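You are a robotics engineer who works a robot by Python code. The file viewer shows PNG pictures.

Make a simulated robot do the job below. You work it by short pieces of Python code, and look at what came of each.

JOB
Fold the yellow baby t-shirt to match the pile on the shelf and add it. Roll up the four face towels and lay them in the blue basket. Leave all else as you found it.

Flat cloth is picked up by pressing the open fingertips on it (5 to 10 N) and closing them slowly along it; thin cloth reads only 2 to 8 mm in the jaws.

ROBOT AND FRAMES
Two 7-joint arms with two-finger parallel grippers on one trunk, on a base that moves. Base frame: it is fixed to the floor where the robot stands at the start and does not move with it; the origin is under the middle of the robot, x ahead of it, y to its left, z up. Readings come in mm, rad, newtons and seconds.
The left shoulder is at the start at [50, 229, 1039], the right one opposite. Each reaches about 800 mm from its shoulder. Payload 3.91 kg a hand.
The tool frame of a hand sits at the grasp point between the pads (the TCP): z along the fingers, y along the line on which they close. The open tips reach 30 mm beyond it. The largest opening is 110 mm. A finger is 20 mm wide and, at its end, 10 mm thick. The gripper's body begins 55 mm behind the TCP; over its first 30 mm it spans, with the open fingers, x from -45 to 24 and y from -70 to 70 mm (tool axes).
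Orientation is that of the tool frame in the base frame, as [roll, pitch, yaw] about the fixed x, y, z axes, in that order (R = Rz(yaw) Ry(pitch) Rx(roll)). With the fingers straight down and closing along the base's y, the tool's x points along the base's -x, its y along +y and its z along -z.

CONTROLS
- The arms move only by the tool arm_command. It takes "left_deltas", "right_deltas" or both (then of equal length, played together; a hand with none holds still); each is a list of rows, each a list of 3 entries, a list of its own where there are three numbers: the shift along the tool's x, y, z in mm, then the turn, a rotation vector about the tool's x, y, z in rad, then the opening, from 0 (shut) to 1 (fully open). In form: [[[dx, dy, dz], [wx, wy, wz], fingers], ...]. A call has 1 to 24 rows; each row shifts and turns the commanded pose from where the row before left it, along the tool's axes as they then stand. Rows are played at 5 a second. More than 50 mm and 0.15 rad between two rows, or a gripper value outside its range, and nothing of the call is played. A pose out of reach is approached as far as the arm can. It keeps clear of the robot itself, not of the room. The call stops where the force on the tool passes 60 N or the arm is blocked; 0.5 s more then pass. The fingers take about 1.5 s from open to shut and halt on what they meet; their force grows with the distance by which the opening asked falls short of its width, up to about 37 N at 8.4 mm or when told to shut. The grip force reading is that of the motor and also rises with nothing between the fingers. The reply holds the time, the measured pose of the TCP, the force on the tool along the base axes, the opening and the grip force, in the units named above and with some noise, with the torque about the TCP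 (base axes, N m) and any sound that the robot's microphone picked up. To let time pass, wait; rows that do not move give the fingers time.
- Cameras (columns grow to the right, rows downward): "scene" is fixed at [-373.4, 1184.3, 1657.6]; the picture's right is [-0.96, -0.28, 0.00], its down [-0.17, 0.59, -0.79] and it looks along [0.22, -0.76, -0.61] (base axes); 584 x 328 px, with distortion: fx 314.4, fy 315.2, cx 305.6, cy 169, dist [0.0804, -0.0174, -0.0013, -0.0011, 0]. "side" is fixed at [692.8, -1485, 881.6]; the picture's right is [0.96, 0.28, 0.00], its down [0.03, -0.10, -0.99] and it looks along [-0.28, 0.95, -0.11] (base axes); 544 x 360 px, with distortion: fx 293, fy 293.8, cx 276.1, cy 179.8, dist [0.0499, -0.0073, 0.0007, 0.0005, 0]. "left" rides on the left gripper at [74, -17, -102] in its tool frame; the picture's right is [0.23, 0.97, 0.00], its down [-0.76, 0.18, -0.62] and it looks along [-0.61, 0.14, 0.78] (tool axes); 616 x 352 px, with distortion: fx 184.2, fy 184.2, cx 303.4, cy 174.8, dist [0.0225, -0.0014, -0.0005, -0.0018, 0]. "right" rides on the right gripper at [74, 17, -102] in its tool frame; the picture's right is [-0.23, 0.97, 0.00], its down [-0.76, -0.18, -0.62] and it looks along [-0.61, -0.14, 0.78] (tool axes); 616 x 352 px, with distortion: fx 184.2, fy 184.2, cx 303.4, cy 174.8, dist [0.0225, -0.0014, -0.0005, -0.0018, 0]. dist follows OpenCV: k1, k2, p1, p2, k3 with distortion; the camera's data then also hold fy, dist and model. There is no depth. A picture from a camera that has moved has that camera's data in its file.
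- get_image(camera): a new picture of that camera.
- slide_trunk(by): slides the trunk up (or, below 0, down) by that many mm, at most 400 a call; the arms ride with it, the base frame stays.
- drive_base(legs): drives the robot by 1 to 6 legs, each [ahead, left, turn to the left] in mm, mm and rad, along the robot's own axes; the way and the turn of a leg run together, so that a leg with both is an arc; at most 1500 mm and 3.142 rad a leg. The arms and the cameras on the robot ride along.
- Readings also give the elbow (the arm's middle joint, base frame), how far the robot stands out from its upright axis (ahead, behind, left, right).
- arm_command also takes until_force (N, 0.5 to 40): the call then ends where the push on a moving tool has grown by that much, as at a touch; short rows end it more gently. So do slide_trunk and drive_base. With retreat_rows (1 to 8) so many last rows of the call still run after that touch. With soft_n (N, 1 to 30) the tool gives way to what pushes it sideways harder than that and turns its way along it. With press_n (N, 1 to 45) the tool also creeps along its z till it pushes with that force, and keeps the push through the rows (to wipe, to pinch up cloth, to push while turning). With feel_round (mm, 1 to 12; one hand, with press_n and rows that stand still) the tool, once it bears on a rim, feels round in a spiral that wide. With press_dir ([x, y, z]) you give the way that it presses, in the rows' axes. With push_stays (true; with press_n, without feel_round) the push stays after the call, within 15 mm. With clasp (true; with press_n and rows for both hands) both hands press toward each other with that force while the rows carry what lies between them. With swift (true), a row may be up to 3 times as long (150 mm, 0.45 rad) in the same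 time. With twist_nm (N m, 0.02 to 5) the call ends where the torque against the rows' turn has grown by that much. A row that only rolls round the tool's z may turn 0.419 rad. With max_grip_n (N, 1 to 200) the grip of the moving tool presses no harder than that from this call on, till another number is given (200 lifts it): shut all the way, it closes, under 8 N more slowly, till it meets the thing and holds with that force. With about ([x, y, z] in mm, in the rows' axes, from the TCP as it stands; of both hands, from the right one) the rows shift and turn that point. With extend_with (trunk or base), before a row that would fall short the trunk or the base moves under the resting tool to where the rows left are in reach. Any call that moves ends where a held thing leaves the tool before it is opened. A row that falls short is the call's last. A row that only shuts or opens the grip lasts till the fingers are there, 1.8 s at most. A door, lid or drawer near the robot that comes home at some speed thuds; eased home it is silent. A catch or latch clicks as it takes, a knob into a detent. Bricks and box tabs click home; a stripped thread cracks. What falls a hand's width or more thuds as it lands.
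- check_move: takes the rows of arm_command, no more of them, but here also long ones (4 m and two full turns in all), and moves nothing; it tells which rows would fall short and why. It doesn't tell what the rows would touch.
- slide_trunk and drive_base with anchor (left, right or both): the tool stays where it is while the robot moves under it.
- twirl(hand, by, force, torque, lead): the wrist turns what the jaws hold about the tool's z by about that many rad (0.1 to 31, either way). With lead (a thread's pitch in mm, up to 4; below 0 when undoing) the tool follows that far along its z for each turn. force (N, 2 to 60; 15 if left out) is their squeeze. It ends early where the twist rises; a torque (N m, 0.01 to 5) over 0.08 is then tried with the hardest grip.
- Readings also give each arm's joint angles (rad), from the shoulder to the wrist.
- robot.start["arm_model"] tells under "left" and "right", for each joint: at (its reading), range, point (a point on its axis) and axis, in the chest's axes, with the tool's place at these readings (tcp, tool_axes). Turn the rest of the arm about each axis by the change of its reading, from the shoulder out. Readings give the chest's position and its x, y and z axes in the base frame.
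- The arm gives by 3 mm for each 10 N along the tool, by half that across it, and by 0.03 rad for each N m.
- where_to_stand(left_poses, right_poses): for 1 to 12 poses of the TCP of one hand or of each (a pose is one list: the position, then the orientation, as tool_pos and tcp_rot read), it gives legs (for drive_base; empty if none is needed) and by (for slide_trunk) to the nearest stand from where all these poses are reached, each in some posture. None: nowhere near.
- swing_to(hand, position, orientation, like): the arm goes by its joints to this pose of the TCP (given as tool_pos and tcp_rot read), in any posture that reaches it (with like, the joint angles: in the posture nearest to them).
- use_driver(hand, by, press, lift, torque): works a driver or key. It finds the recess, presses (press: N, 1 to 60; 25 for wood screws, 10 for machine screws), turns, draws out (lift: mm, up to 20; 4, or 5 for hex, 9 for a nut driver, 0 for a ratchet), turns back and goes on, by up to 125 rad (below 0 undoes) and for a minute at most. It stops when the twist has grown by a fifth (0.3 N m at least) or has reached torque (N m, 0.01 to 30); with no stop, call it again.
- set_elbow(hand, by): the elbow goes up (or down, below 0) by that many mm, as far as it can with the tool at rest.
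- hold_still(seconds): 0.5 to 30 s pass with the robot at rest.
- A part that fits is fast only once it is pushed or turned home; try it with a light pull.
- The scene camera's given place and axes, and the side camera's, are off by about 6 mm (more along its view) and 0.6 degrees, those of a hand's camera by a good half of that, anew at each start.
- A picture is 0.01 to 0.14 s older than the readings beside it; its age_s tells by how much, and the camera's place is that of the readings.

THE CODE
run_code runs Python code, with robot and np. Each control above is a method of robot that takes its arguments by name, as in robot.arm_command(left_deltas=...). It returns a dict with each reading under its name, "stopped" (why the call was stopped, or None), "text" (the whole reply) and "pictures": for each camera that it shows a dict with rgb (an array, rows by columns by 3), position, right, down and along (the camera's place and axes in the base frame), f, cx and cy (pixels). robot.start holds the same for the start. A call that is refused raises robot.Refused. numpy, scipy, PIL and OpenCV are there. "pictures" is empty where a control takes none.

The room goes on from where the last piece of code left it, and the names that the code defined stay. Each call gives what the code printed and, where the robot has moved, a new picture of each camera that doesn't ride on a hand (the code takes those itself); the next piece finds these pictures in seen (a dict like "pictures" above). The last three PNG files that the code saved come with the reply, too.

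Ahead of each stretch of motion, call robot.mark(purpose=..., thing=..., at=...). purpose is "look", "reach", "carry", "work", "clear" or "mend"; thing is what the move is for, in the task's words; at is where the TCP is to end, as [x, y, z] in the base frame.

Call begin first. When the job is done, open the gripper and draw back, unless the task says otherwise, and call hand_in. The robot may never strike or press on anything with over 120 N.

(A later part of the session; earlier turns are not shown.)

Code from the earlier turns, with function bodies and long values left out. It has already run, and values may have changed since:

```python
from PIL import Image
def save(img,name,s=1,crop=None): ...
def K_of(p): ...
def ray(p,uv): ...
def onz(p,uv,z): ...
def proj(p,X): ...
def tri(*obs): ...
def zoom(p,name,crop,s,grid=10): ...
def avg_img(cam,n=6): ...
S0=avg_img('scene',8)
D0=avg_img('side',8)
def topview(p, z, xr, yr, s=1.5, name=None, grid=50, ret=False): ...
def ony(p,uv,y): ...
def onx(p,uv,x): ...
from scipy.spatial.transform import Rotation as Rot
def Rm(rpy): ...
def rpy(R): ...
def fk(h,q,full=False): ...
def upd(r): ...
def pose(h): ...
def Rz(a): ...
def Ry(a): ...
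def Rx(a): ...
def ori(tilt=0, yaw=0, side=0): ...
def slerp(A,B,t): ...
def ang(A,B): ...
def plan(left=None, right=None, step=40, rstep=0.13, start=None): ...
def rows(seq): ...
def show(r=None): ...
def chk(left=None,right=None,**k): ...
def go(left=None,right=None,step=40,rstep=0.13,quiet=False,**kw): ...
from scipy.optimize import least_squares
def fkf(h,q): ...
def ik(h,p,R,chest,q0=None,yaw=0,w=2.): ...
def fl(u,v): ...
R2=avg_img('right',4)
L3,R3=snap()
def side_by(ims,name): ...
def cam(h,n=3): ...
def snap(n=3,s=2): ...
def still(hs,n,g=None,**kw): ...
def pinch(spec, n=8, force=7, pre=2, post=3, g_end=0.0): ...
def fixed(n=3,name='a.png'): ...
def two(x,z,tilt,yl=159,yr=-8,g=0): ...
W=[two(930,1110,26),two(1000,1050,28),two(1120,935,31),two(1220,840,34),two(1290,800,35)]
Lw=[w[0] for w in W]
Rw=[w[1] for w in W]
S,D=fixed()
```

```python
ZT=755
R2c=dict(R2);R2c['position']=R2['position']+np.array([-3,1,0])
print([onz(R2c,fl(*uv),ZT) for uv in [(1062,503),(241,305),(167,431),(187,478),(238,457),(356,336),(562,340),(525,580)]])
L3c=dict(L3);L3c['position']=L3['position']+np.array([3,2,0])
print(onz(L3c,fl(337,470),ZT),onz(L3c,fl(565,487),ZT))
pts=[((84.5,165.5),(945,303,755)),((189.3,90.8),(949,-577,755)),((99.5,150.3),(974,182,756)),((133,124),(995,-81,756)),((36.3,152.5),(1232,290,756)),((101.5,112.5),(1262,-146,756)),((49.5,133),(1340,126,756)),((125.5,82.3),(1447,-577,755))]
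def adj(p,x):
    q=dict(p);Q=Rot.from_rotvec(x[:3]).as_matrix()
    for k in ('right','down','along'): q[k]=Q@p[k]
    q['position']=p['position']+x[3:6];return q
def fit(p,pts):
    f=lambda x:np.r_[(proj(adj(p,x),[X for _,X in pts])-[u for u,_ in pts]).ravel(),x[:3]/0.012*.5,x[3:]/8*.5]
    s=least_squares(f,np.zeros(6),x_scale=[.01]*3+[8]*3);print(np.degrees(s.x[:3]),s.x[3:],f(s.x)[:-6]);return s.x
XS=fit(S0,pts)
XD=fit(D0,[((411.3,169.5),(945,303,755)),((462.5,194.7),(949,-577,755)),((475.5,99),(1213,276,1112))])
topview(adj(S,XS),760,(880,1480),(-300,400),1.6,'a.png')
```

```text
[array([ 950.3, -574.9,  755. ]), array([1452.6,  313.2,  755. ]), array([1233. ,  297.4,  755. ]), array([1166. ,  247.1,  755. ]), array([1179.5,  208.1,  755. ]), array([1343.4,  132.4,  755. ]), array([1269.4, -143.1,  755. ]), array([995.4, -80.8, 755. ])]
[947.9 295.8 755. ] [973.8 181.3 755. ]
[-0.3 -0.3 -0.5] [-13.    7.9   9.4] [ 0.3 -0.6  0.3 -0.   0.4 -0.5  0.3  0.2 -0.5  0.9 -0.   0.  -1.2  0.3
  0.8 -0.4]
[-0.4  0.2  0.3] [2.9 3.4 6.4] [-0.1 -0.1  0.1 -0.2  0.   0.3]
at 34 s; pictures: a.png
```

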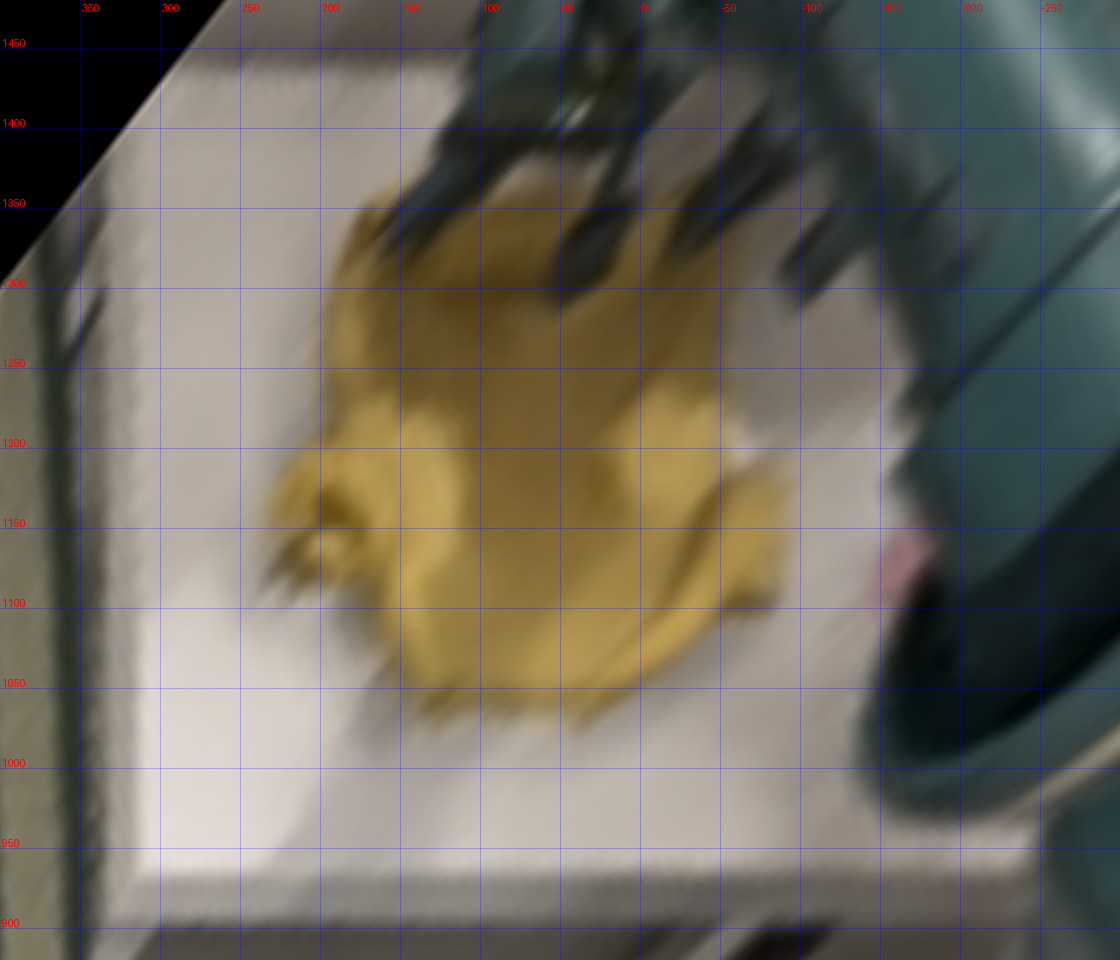

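```python
robot.mark(purpose='clear',thing='yellow baby t-shirt',at=[1040,200,960])
Lw=[((1293,161,799),ori(35),0.15),((1297,166,803),ori(35),0.36),((1295,170,815),ori(35),0.45),((1270,175,860),ori(30),0.5),((1160,190,920),ori(15),0.6),((1050,200,960),ori(0),0.6)]
Rw=[((1293,-11,799),ori(35),0.15),((1297,-16,803),ori(35),0.36),((1295,-20,815),ori(35),0.45),((1270,-25,860),ori(30),0.5),((1160,-45,920),ori(15),0.6),((1050,-60,960),ori(0),0.6)]
go(left=Lw,right=Rw,step=[2,3,7,25,45,45])
a,b=snap(2)
side_by([topview(a,760,(940,1460),(-180,320),1.5),topview(b,760,(940,1460),(-180,320),1.5)],'a.png')
```

```text
left rows 17 err [-0.5  2.1  0. ] ang 0.003
right rows 17 err [-0.3 -0.7 -0.3] ang 0.005
l [1049.5  202.1  960. ] z [0.0, 0.0, -1.0] F [0.1, -0.1, 0.7] open 65.8 gf 0.1 elb [836.0, 411.0, 1115.1] q [2.15, 1.13, -1.89, 2.0, 1.88, -1.66, 0.84]
r [1049.7  -60.7  959.7] z [0.0, 0.0, -1.0] F [-0.1, 0.1, 0.0] open 66.0 gf 0.1 elb [993.0, -356.8, 1161.0] q [1.99, 0.18, -1.68, 1.66, -1.17, 1.51, -1.7]
t 37.8 stopped None base [658.4, -93.3, 0.004] chest [659.4, -90.7, 1038.4]
at 38 s; pictures: scene, side, l.png, r.png, a.png
```

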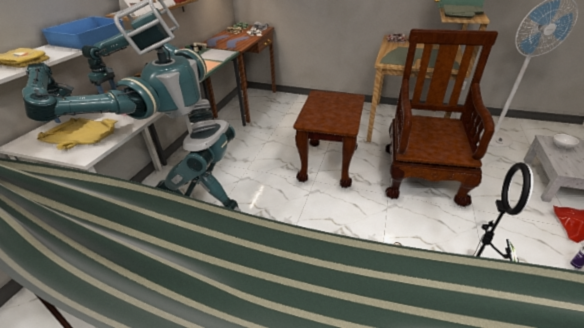

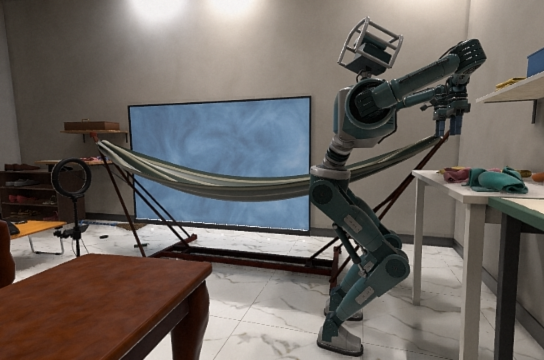

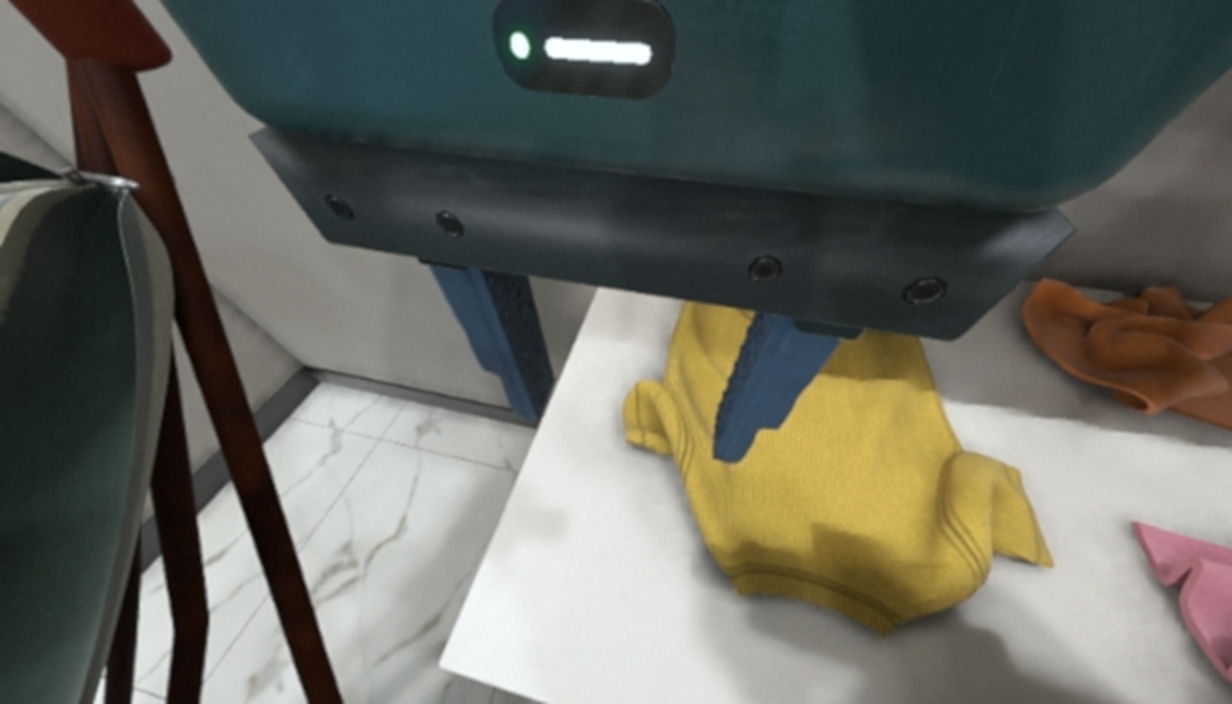

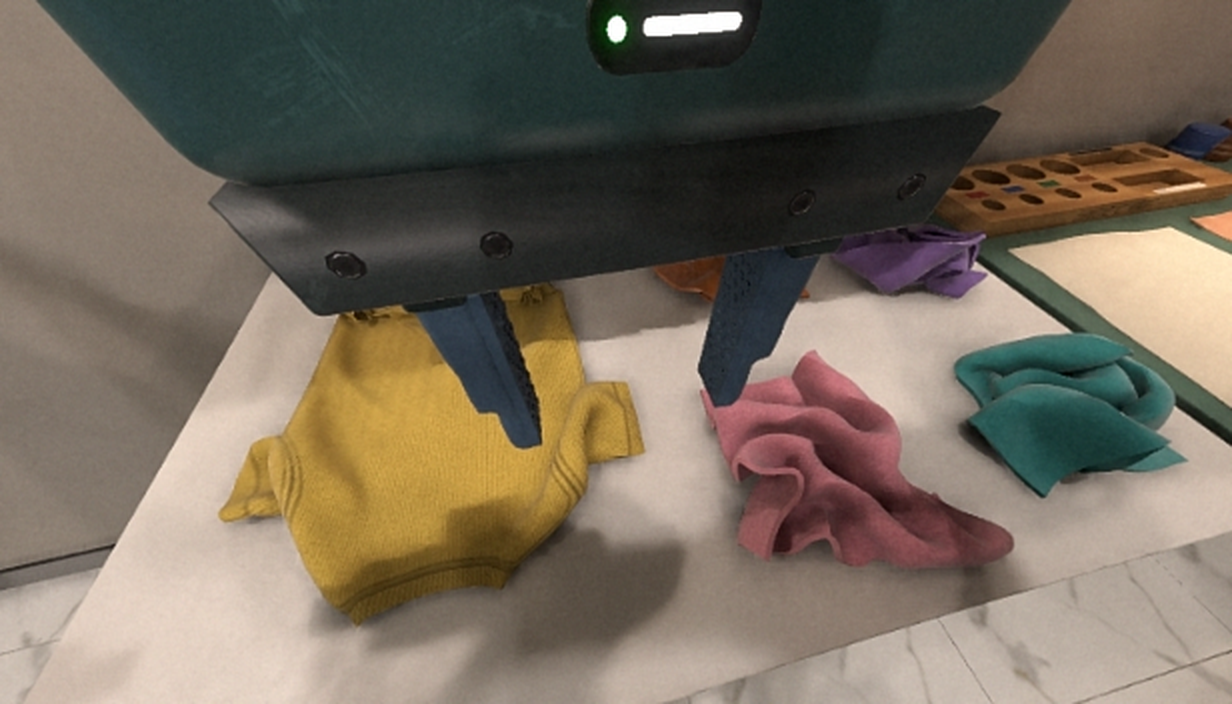

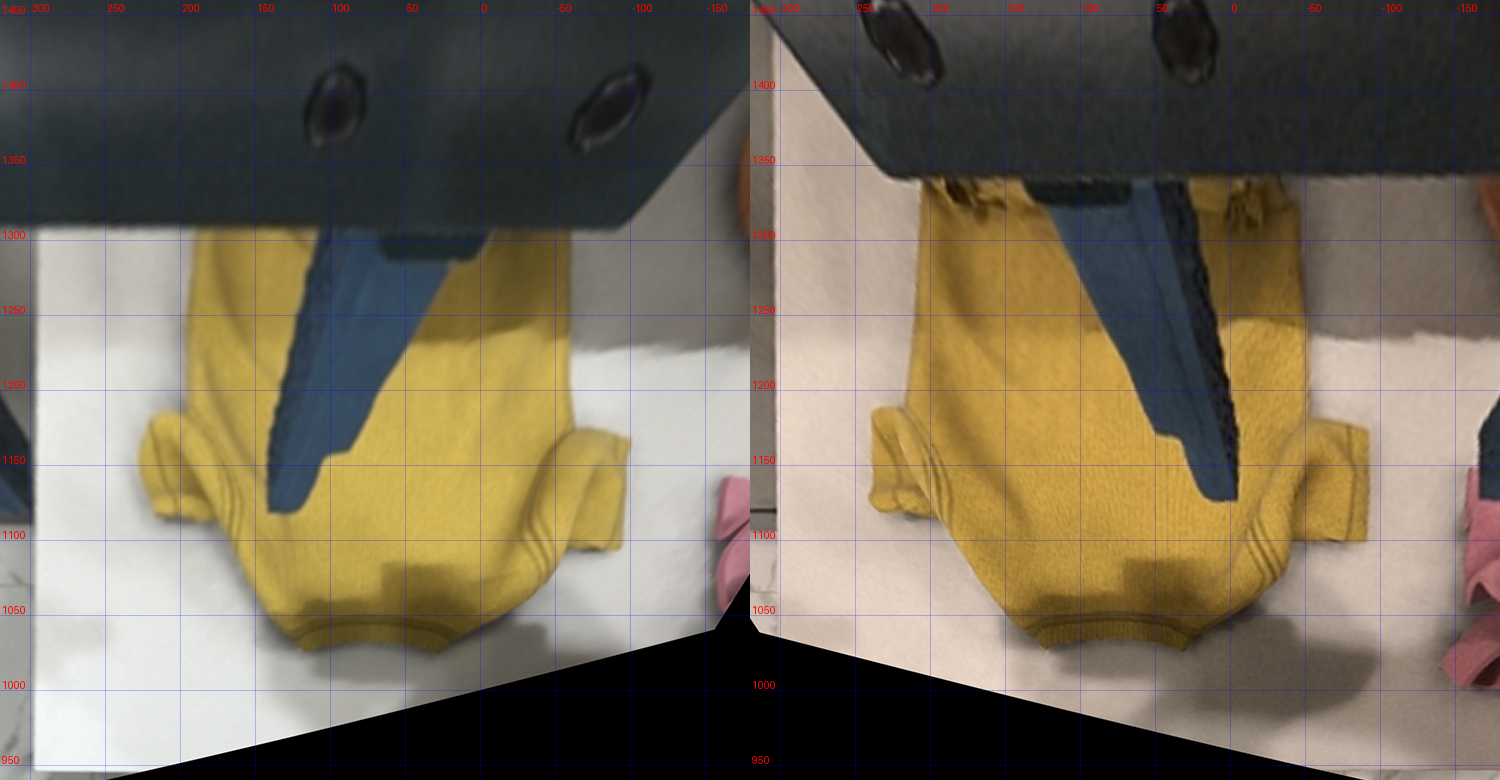

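```python
def crop_fl(p,box,s): # box in flipped, doubled picture coords
    im=Image.fromarray(p['rgb'][::-1,::-1]).crop([v//2 for v in box]);return im.resize((int(im.width*s),int(im.height*s)),Image.BICUBIC)
a,b=snap(5)
side_by([crop_fl(a,(590,340,750,540),8),crop_fl(b,(190,390,350,590),8)],'a.png')
side_by([crop_fl(a,(900,420,1080,620),8),crop_fl(b,(510,330,690,530),8)],'b.png')
S=avg_img('scene',6);zoom(S,'c.png',(25,100,135,165),11)
print(tri((a,fl(626,441)),(b,fl(219,516))),tri((a,fl(1053,567)),(b,fl(645,453))),tri((a,fl(1019,467)),(b,fl(626,381))),tri((a,fl(886,636)),(b,fl(503,588))),tri((a,fl(740,594)),(b,fl(357,627))))
```

```text
(array([1108.6,  214.5,  786.2]), [3.1, 3.1]) (array([1094.7,  -89.7,  764.5]), [1.9, 1.9]) (array([1163.4,  -89.3,  774. ]), [2.2, 2.2]) (array([1024.9,   29.3,  765.7]), [0.4, 0.4]) (array([1025.1,  118.8,  768.3]), [0.3, 0.3])
at 38 s; pictures: a.png, b.png, c.png
```

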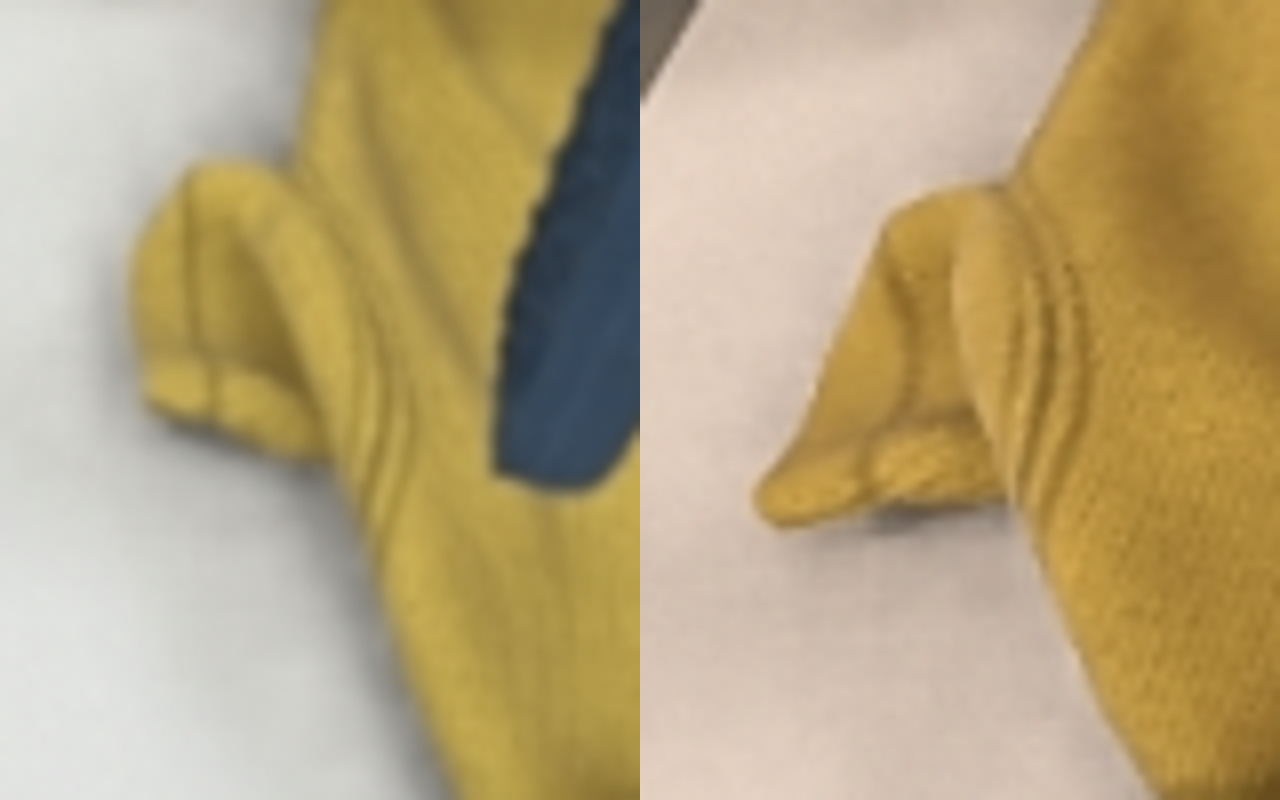

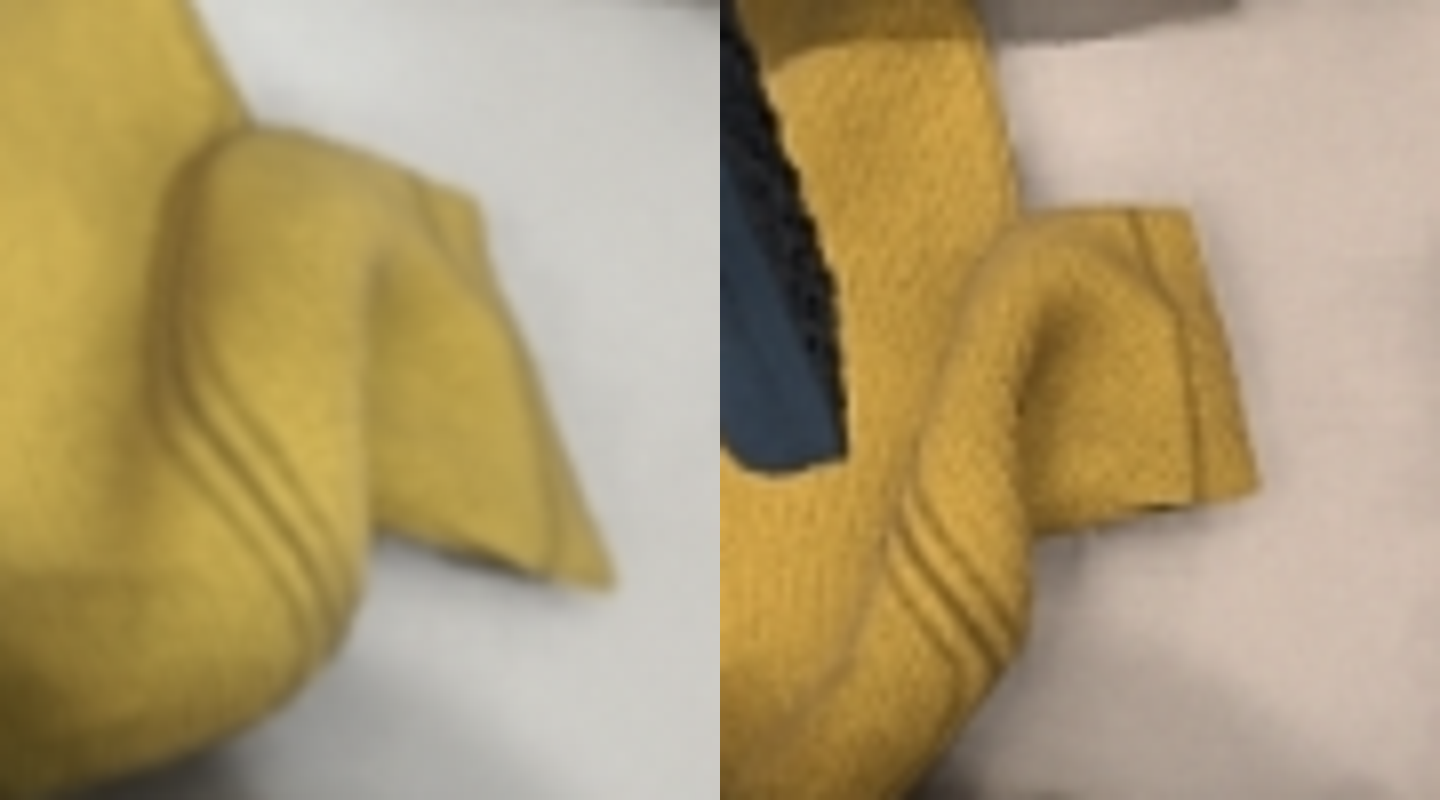

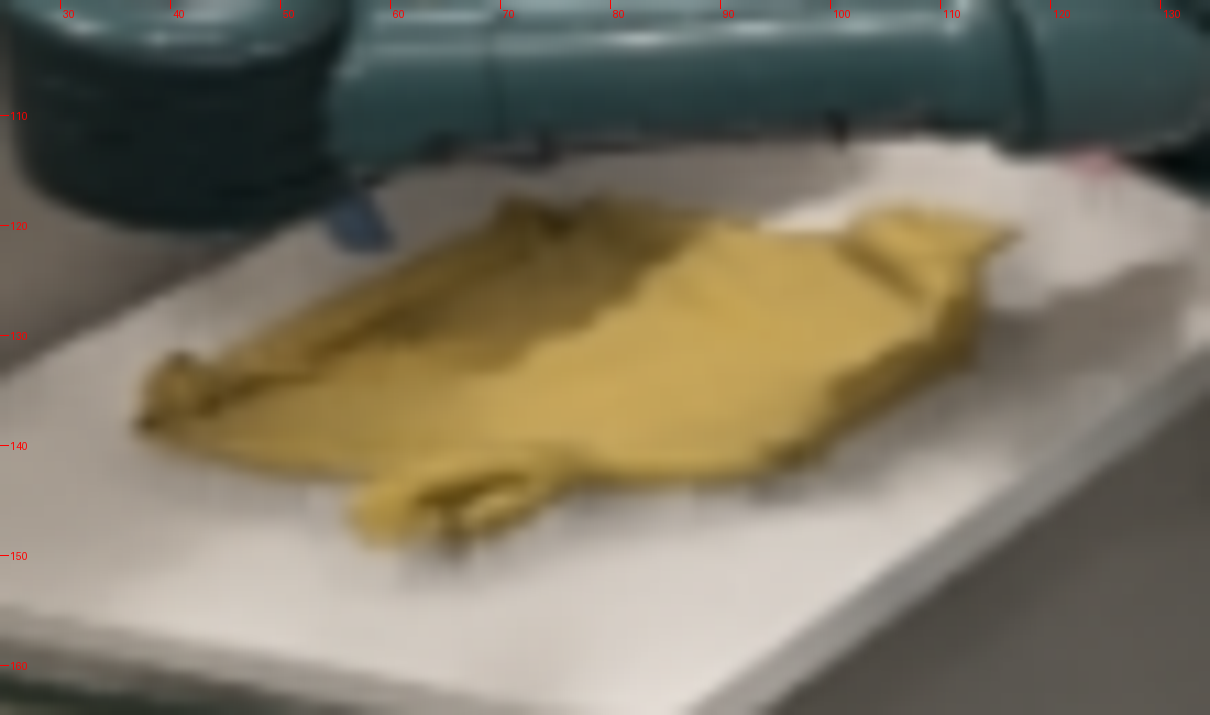

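```python
robot.mark(purpose='reach',thing='yellow baby t-shirt',at=[1138,210,790])
Lw=[((1135,210,835),ori(0),0.18)];Rw=[((1115,-72,835),ori(0),0.21)]
chk(left=Lw+[((1138,210,786),ori(0)),((1078,258,786),ori(0,-25))],right=Rw+[((1115,-72,786),ori(0)),((1070,-116,786),ori(0,25))])
go(left=Lw,right=Rw,step=35)
a2,b2=snap(3)
side_by([topview(a2,760,(1060,1220),(130,290),4,grid=20),topview(b2,760,(1040,1200),(-150,10),4,grid=20)],'a.png')
```

```text
every row is in reach
left rows 5 err [ 0.5 -0.9 -0.2] ang 0.002
right rows 5 err [ 0.  -0.6 -0.5] ang 0.005
l [1135.5  209.1  834.8] z [0.0, 0.0, -1.0] F [-0.1, 0.1, 0.4] open 19.4 gf 0.0 elb [897.1, 381.0, 1088.0] q [1.87, 0.95, -2.02, 1.7, 1.72, -1.35, 0.69]
r [1115.   -72.6  834.5] z [-0.01, 0.0, -1.0] F [0.2, 0.1, 0.2] open 23.5 gf 0.1 elb [1015.0, -348.1, 1091.0] q [1.75, 0.15, -1.86, 1.49, -1.36, 1.34, -1.86]
t 39.5 stopped None base [658.3, -93.3, 0.004] chest [659.2, -90.8, 1039.8]
at 39 s; pictures: scene, side, l.png, r.png, a.png
```

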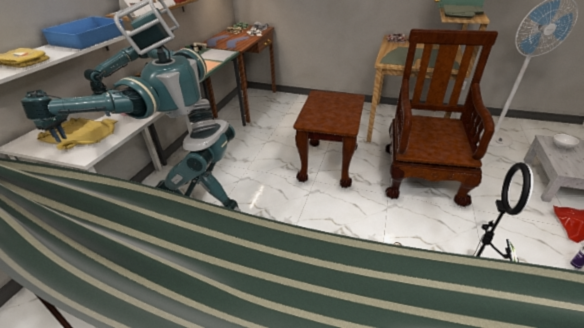

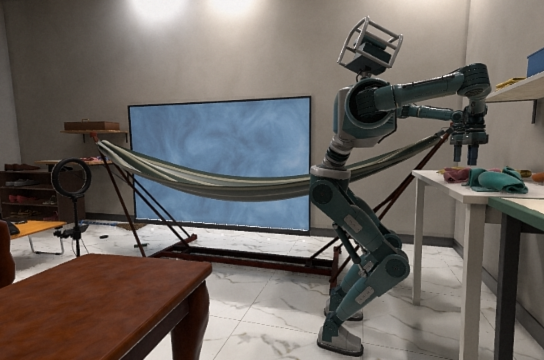

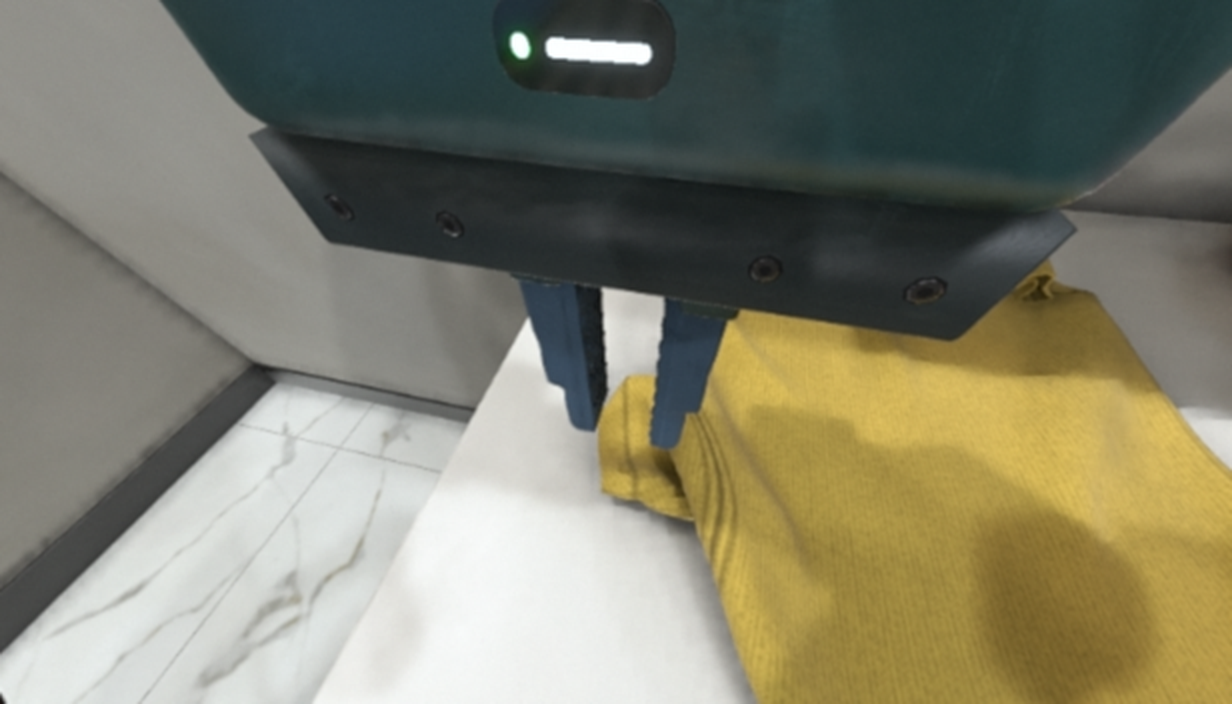

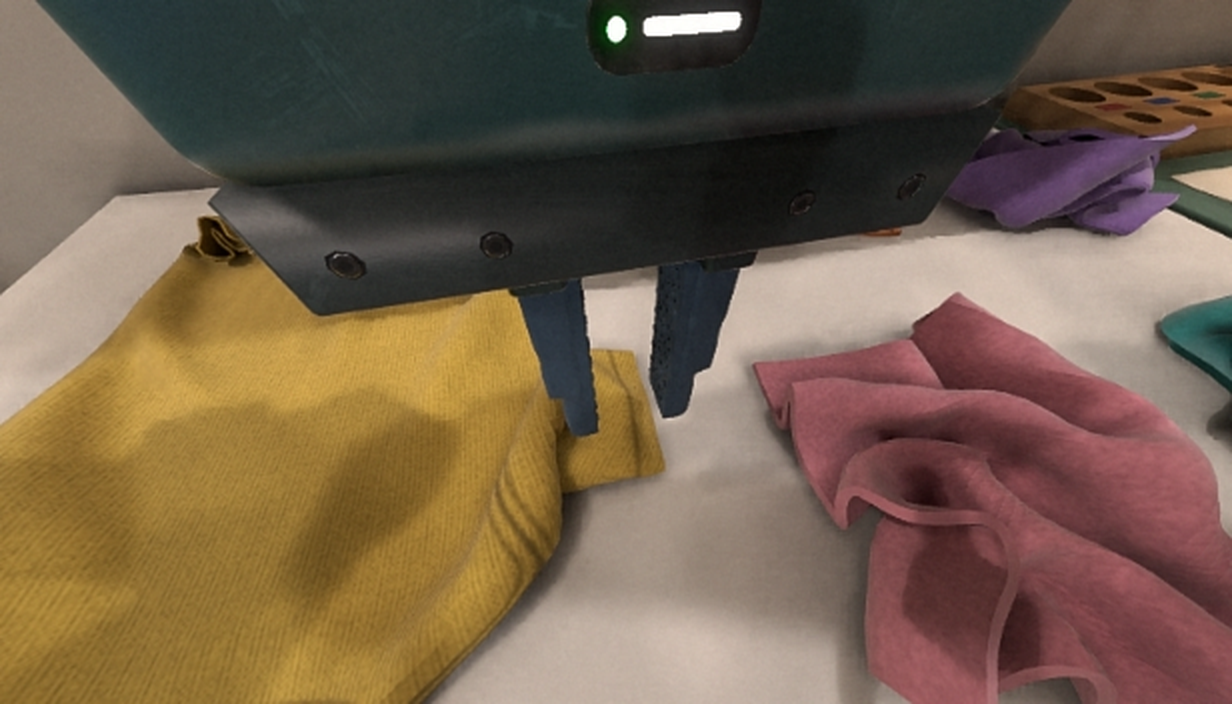

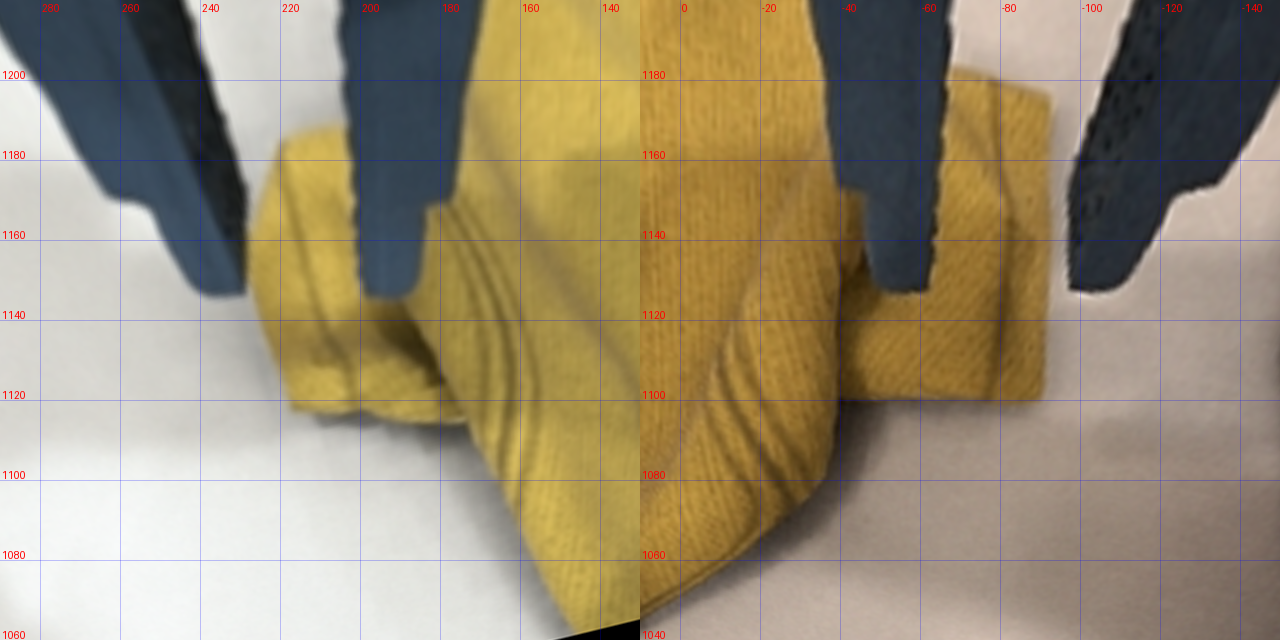

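```python
go(left=[((1133,206,792),ori(0))],right=[((1116,-73,792),ori(0))],step=15,quiet=True)
r=still(['left','right'],5,press_n=4);show()
robot.mark(purpose='work',thing='yellow baby t-shirt',at=[1074,264,786])
zl=pose('left')[0][2];zr=pose('right')[0][2]
go(left=[((1118,240,zl),ori(0,-18)),((1074,264,zl),ori(0,-32))],right=[((1105,-101,zr),ori(0,18)),((1064,-119,zr),ori(0,32))],step=8,press_n=4)
a,b=snap(3);S,D=fixed()
```

```text
l [1133.3  206.5  787.4] z [0.0, -0.0, -1.0] F [-0.3, 0.3, 4.2] open 19.4 gf 0.0 elb [904.0, 378.1, 1069.0] q [1.76, 0.94, -2.04, 1.69, 1.65, -1.25, 0.71]
r [1115.7  -73.1  786.9] z [0.0, -0.0, -1.0] F [0.2, -0.2, 3.8] open 23.3 gf 0.1 elb [1018.0, -343.1, 1065.0] q [1.67, 0.14, -1.91, 1.47, -1.43, 1.27, -1.85]
t 41.9 stopped None base [658.3, -93.3, 0.004] chest [658.8, -91.0, 1039.9]
left rows 12 err [-0.8 -0.5 -1.8] ang 0.006
right rows 12 err [ 0.6  0.4 -0.3] ang 0.003
l [1073.2  263.5  785.6] z [-0.0, 0.0, -1.0] F [0.6, -1.6, 3.7] open 19.6 gf 0.0 elb [831.9, 423.0, 1058.1] q [1.79, 1.22, -2.04, 1.89, 1.56, -1.3, 0.1]
r [1064.6 -118.6  786.6] z [0.0, 0.0, -1.0] F [1.5, 2.1, 4.2] open 23.5 gf 0.0 elb [1007.9, -399.1, 1071.0] q [1.7, 0.32, -1.92, 1.79, -1.52, 1.24, -2.26]
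t 44.9 stopped None base [658.4, -93.3, 0.004] chest [659.1, -90.8, 1039.8]
at 45 s; pictures: scene, side, l.png, r.png, a.png
```

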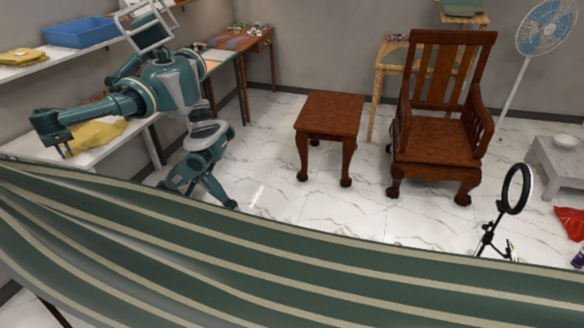

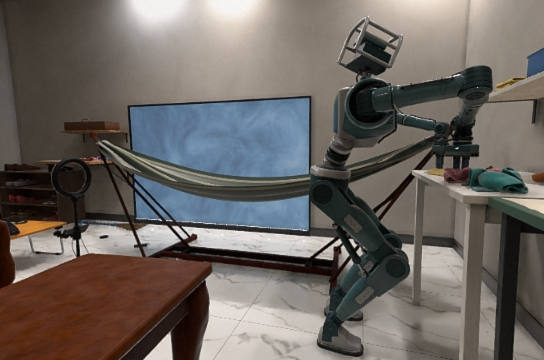

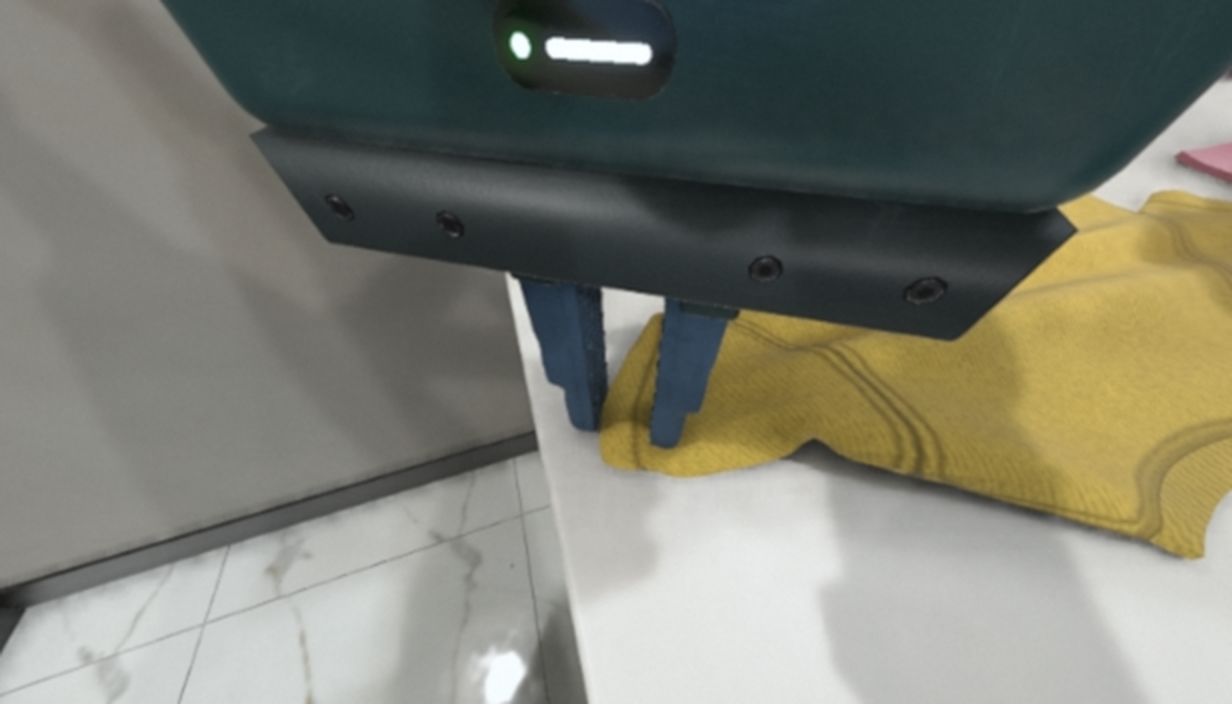

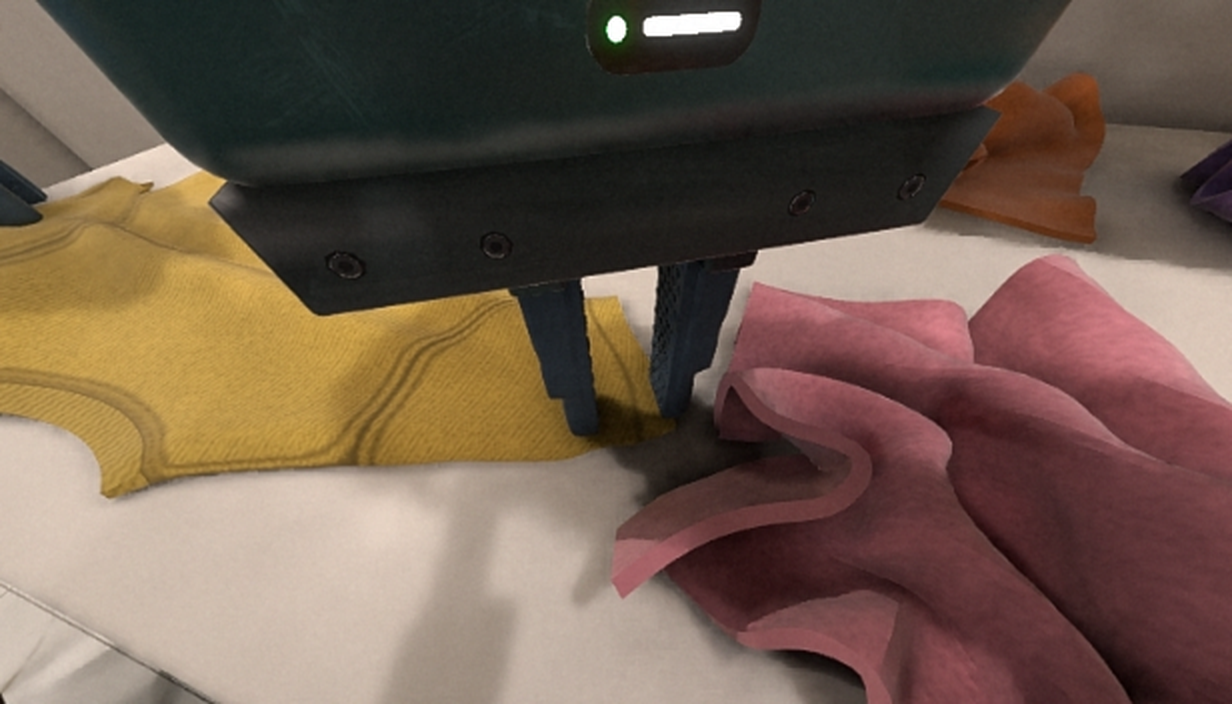

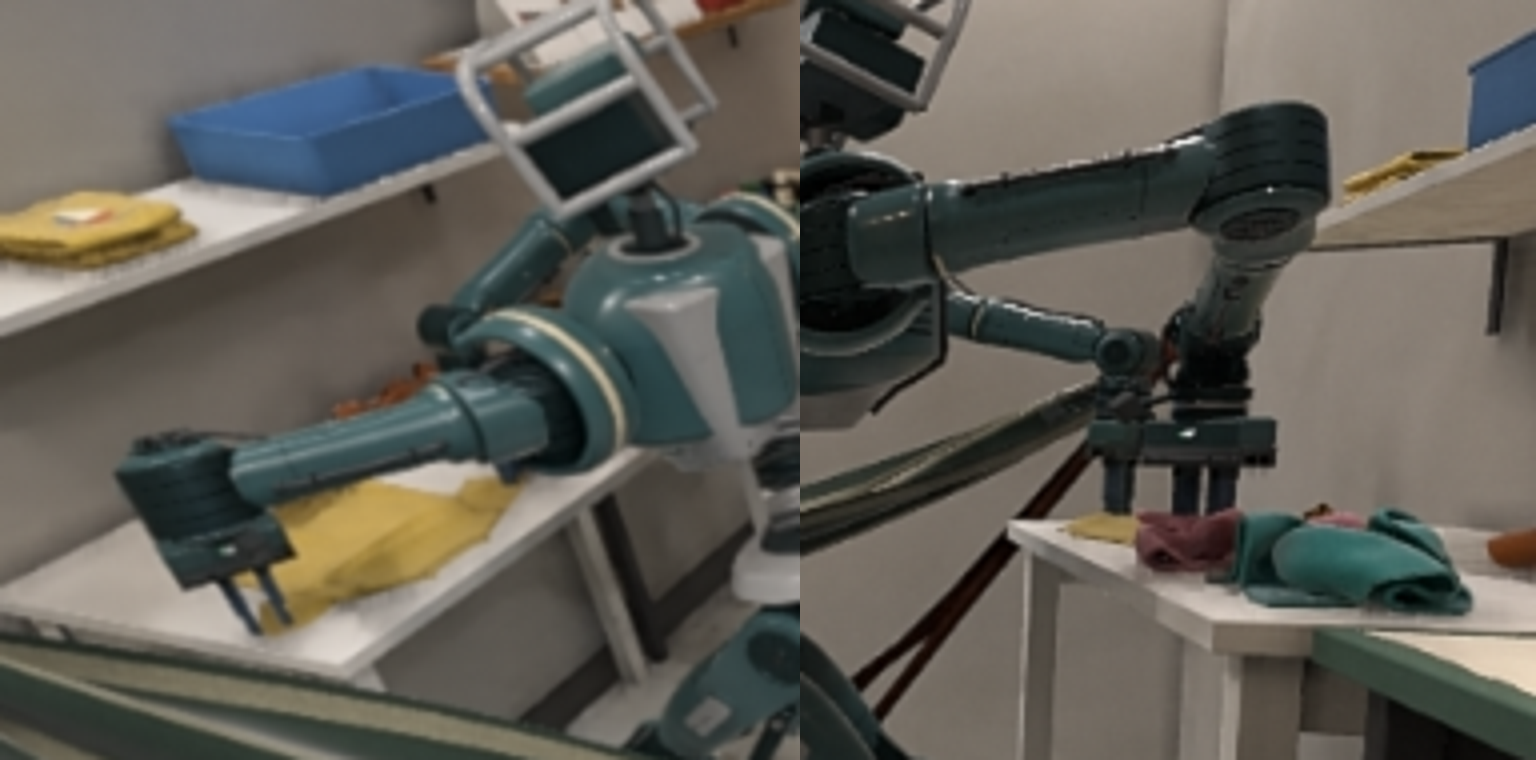

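```python
side_by([topview(a,758,(940,1400),(-180,320),1.5),topview(b,758,(940,1400),(-180,320),1.5)],'a.png')
topview(adj(S,XS),760,(880,1480),(-300,400),1.4,'b.png')
```

```text
at 45 s; pictures: a.png, b.png
```

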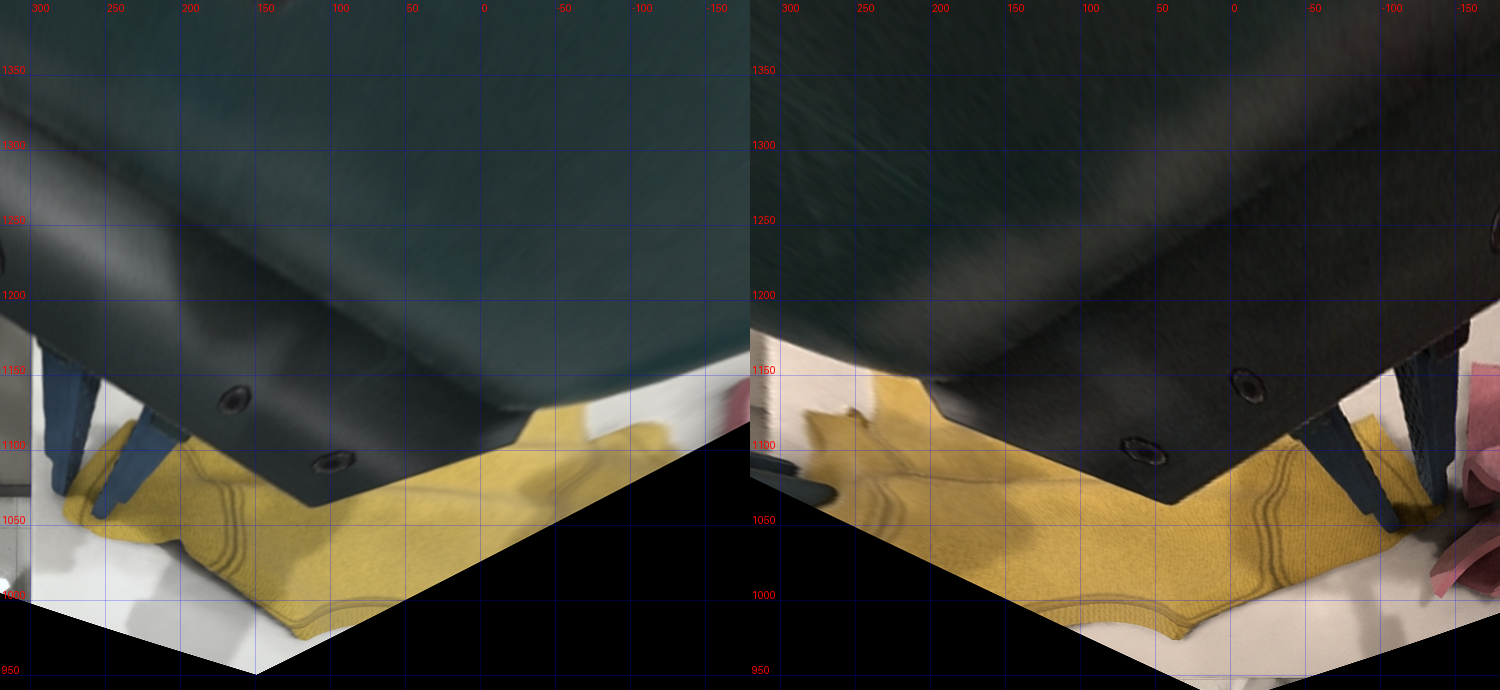

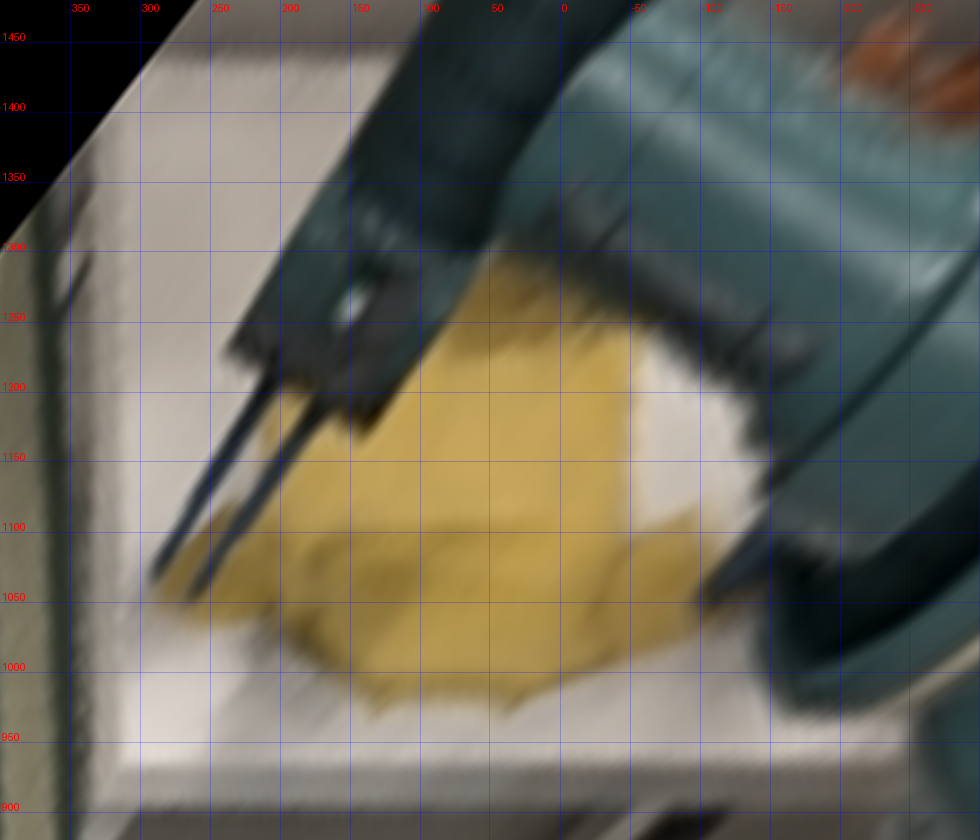

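```python
robot.mark(purpose='reach',thing='yellow baby t-shirt',at=[1220,185,860])
Lw=[((1075,262,810),ori(0,-30),0.18),((1130,225,870),ori(8,-15),0.2),((1215,185,865),ori(20,0),0.2)]
Rw=[((1066,-117,812),ori(0,30),0.21),((1125,-75,870),ori(8,15),0.2),((1215,-30,865),ori(20,0),0.2)]
go(left=Lw,right=Rw,step=[15,40,40])
a,b=snap(4)
side_by([topview(a,760,(1100,1400),(-80,240),2.4,grid=20),topview(b,760,(1100,1400),(-80,240),2.4,grid=20)],'a.png')
```

```text
left rows 8 err [ 0.  -0.2 -1.8] ang 0.012
right rows 8 err [ 0.  -0.1 -2.2] ang 0.004
l [1215.   184.8  863.2] z [0.33, 0.0, -0.94] F [-0.2, 0.1, 0.4] open 22.4 gf 0.0 elb [915.2, 366.0, 1086.1] q [1.83, 0.88, -1.92, 1.64, 1.48, -1.17, 0.78]
r [1215.   -30.1  862.8] z [0.34, -0.0, -0.94] F [0.4, 0.4, 0.3] open 23.5 gf 0.0 elb [1014.1, -292.0, 1094.1] q [1.77, -0.03, -1.87, 1.19, -1.61, 1.25, -1.9]
t 47.4 stopped None base [658.3, -93.3, 0.004] chest [659.4, -90.9, 1038.0]
at 47 s; pictures: scene, side, l.png, r.png, a.png
```

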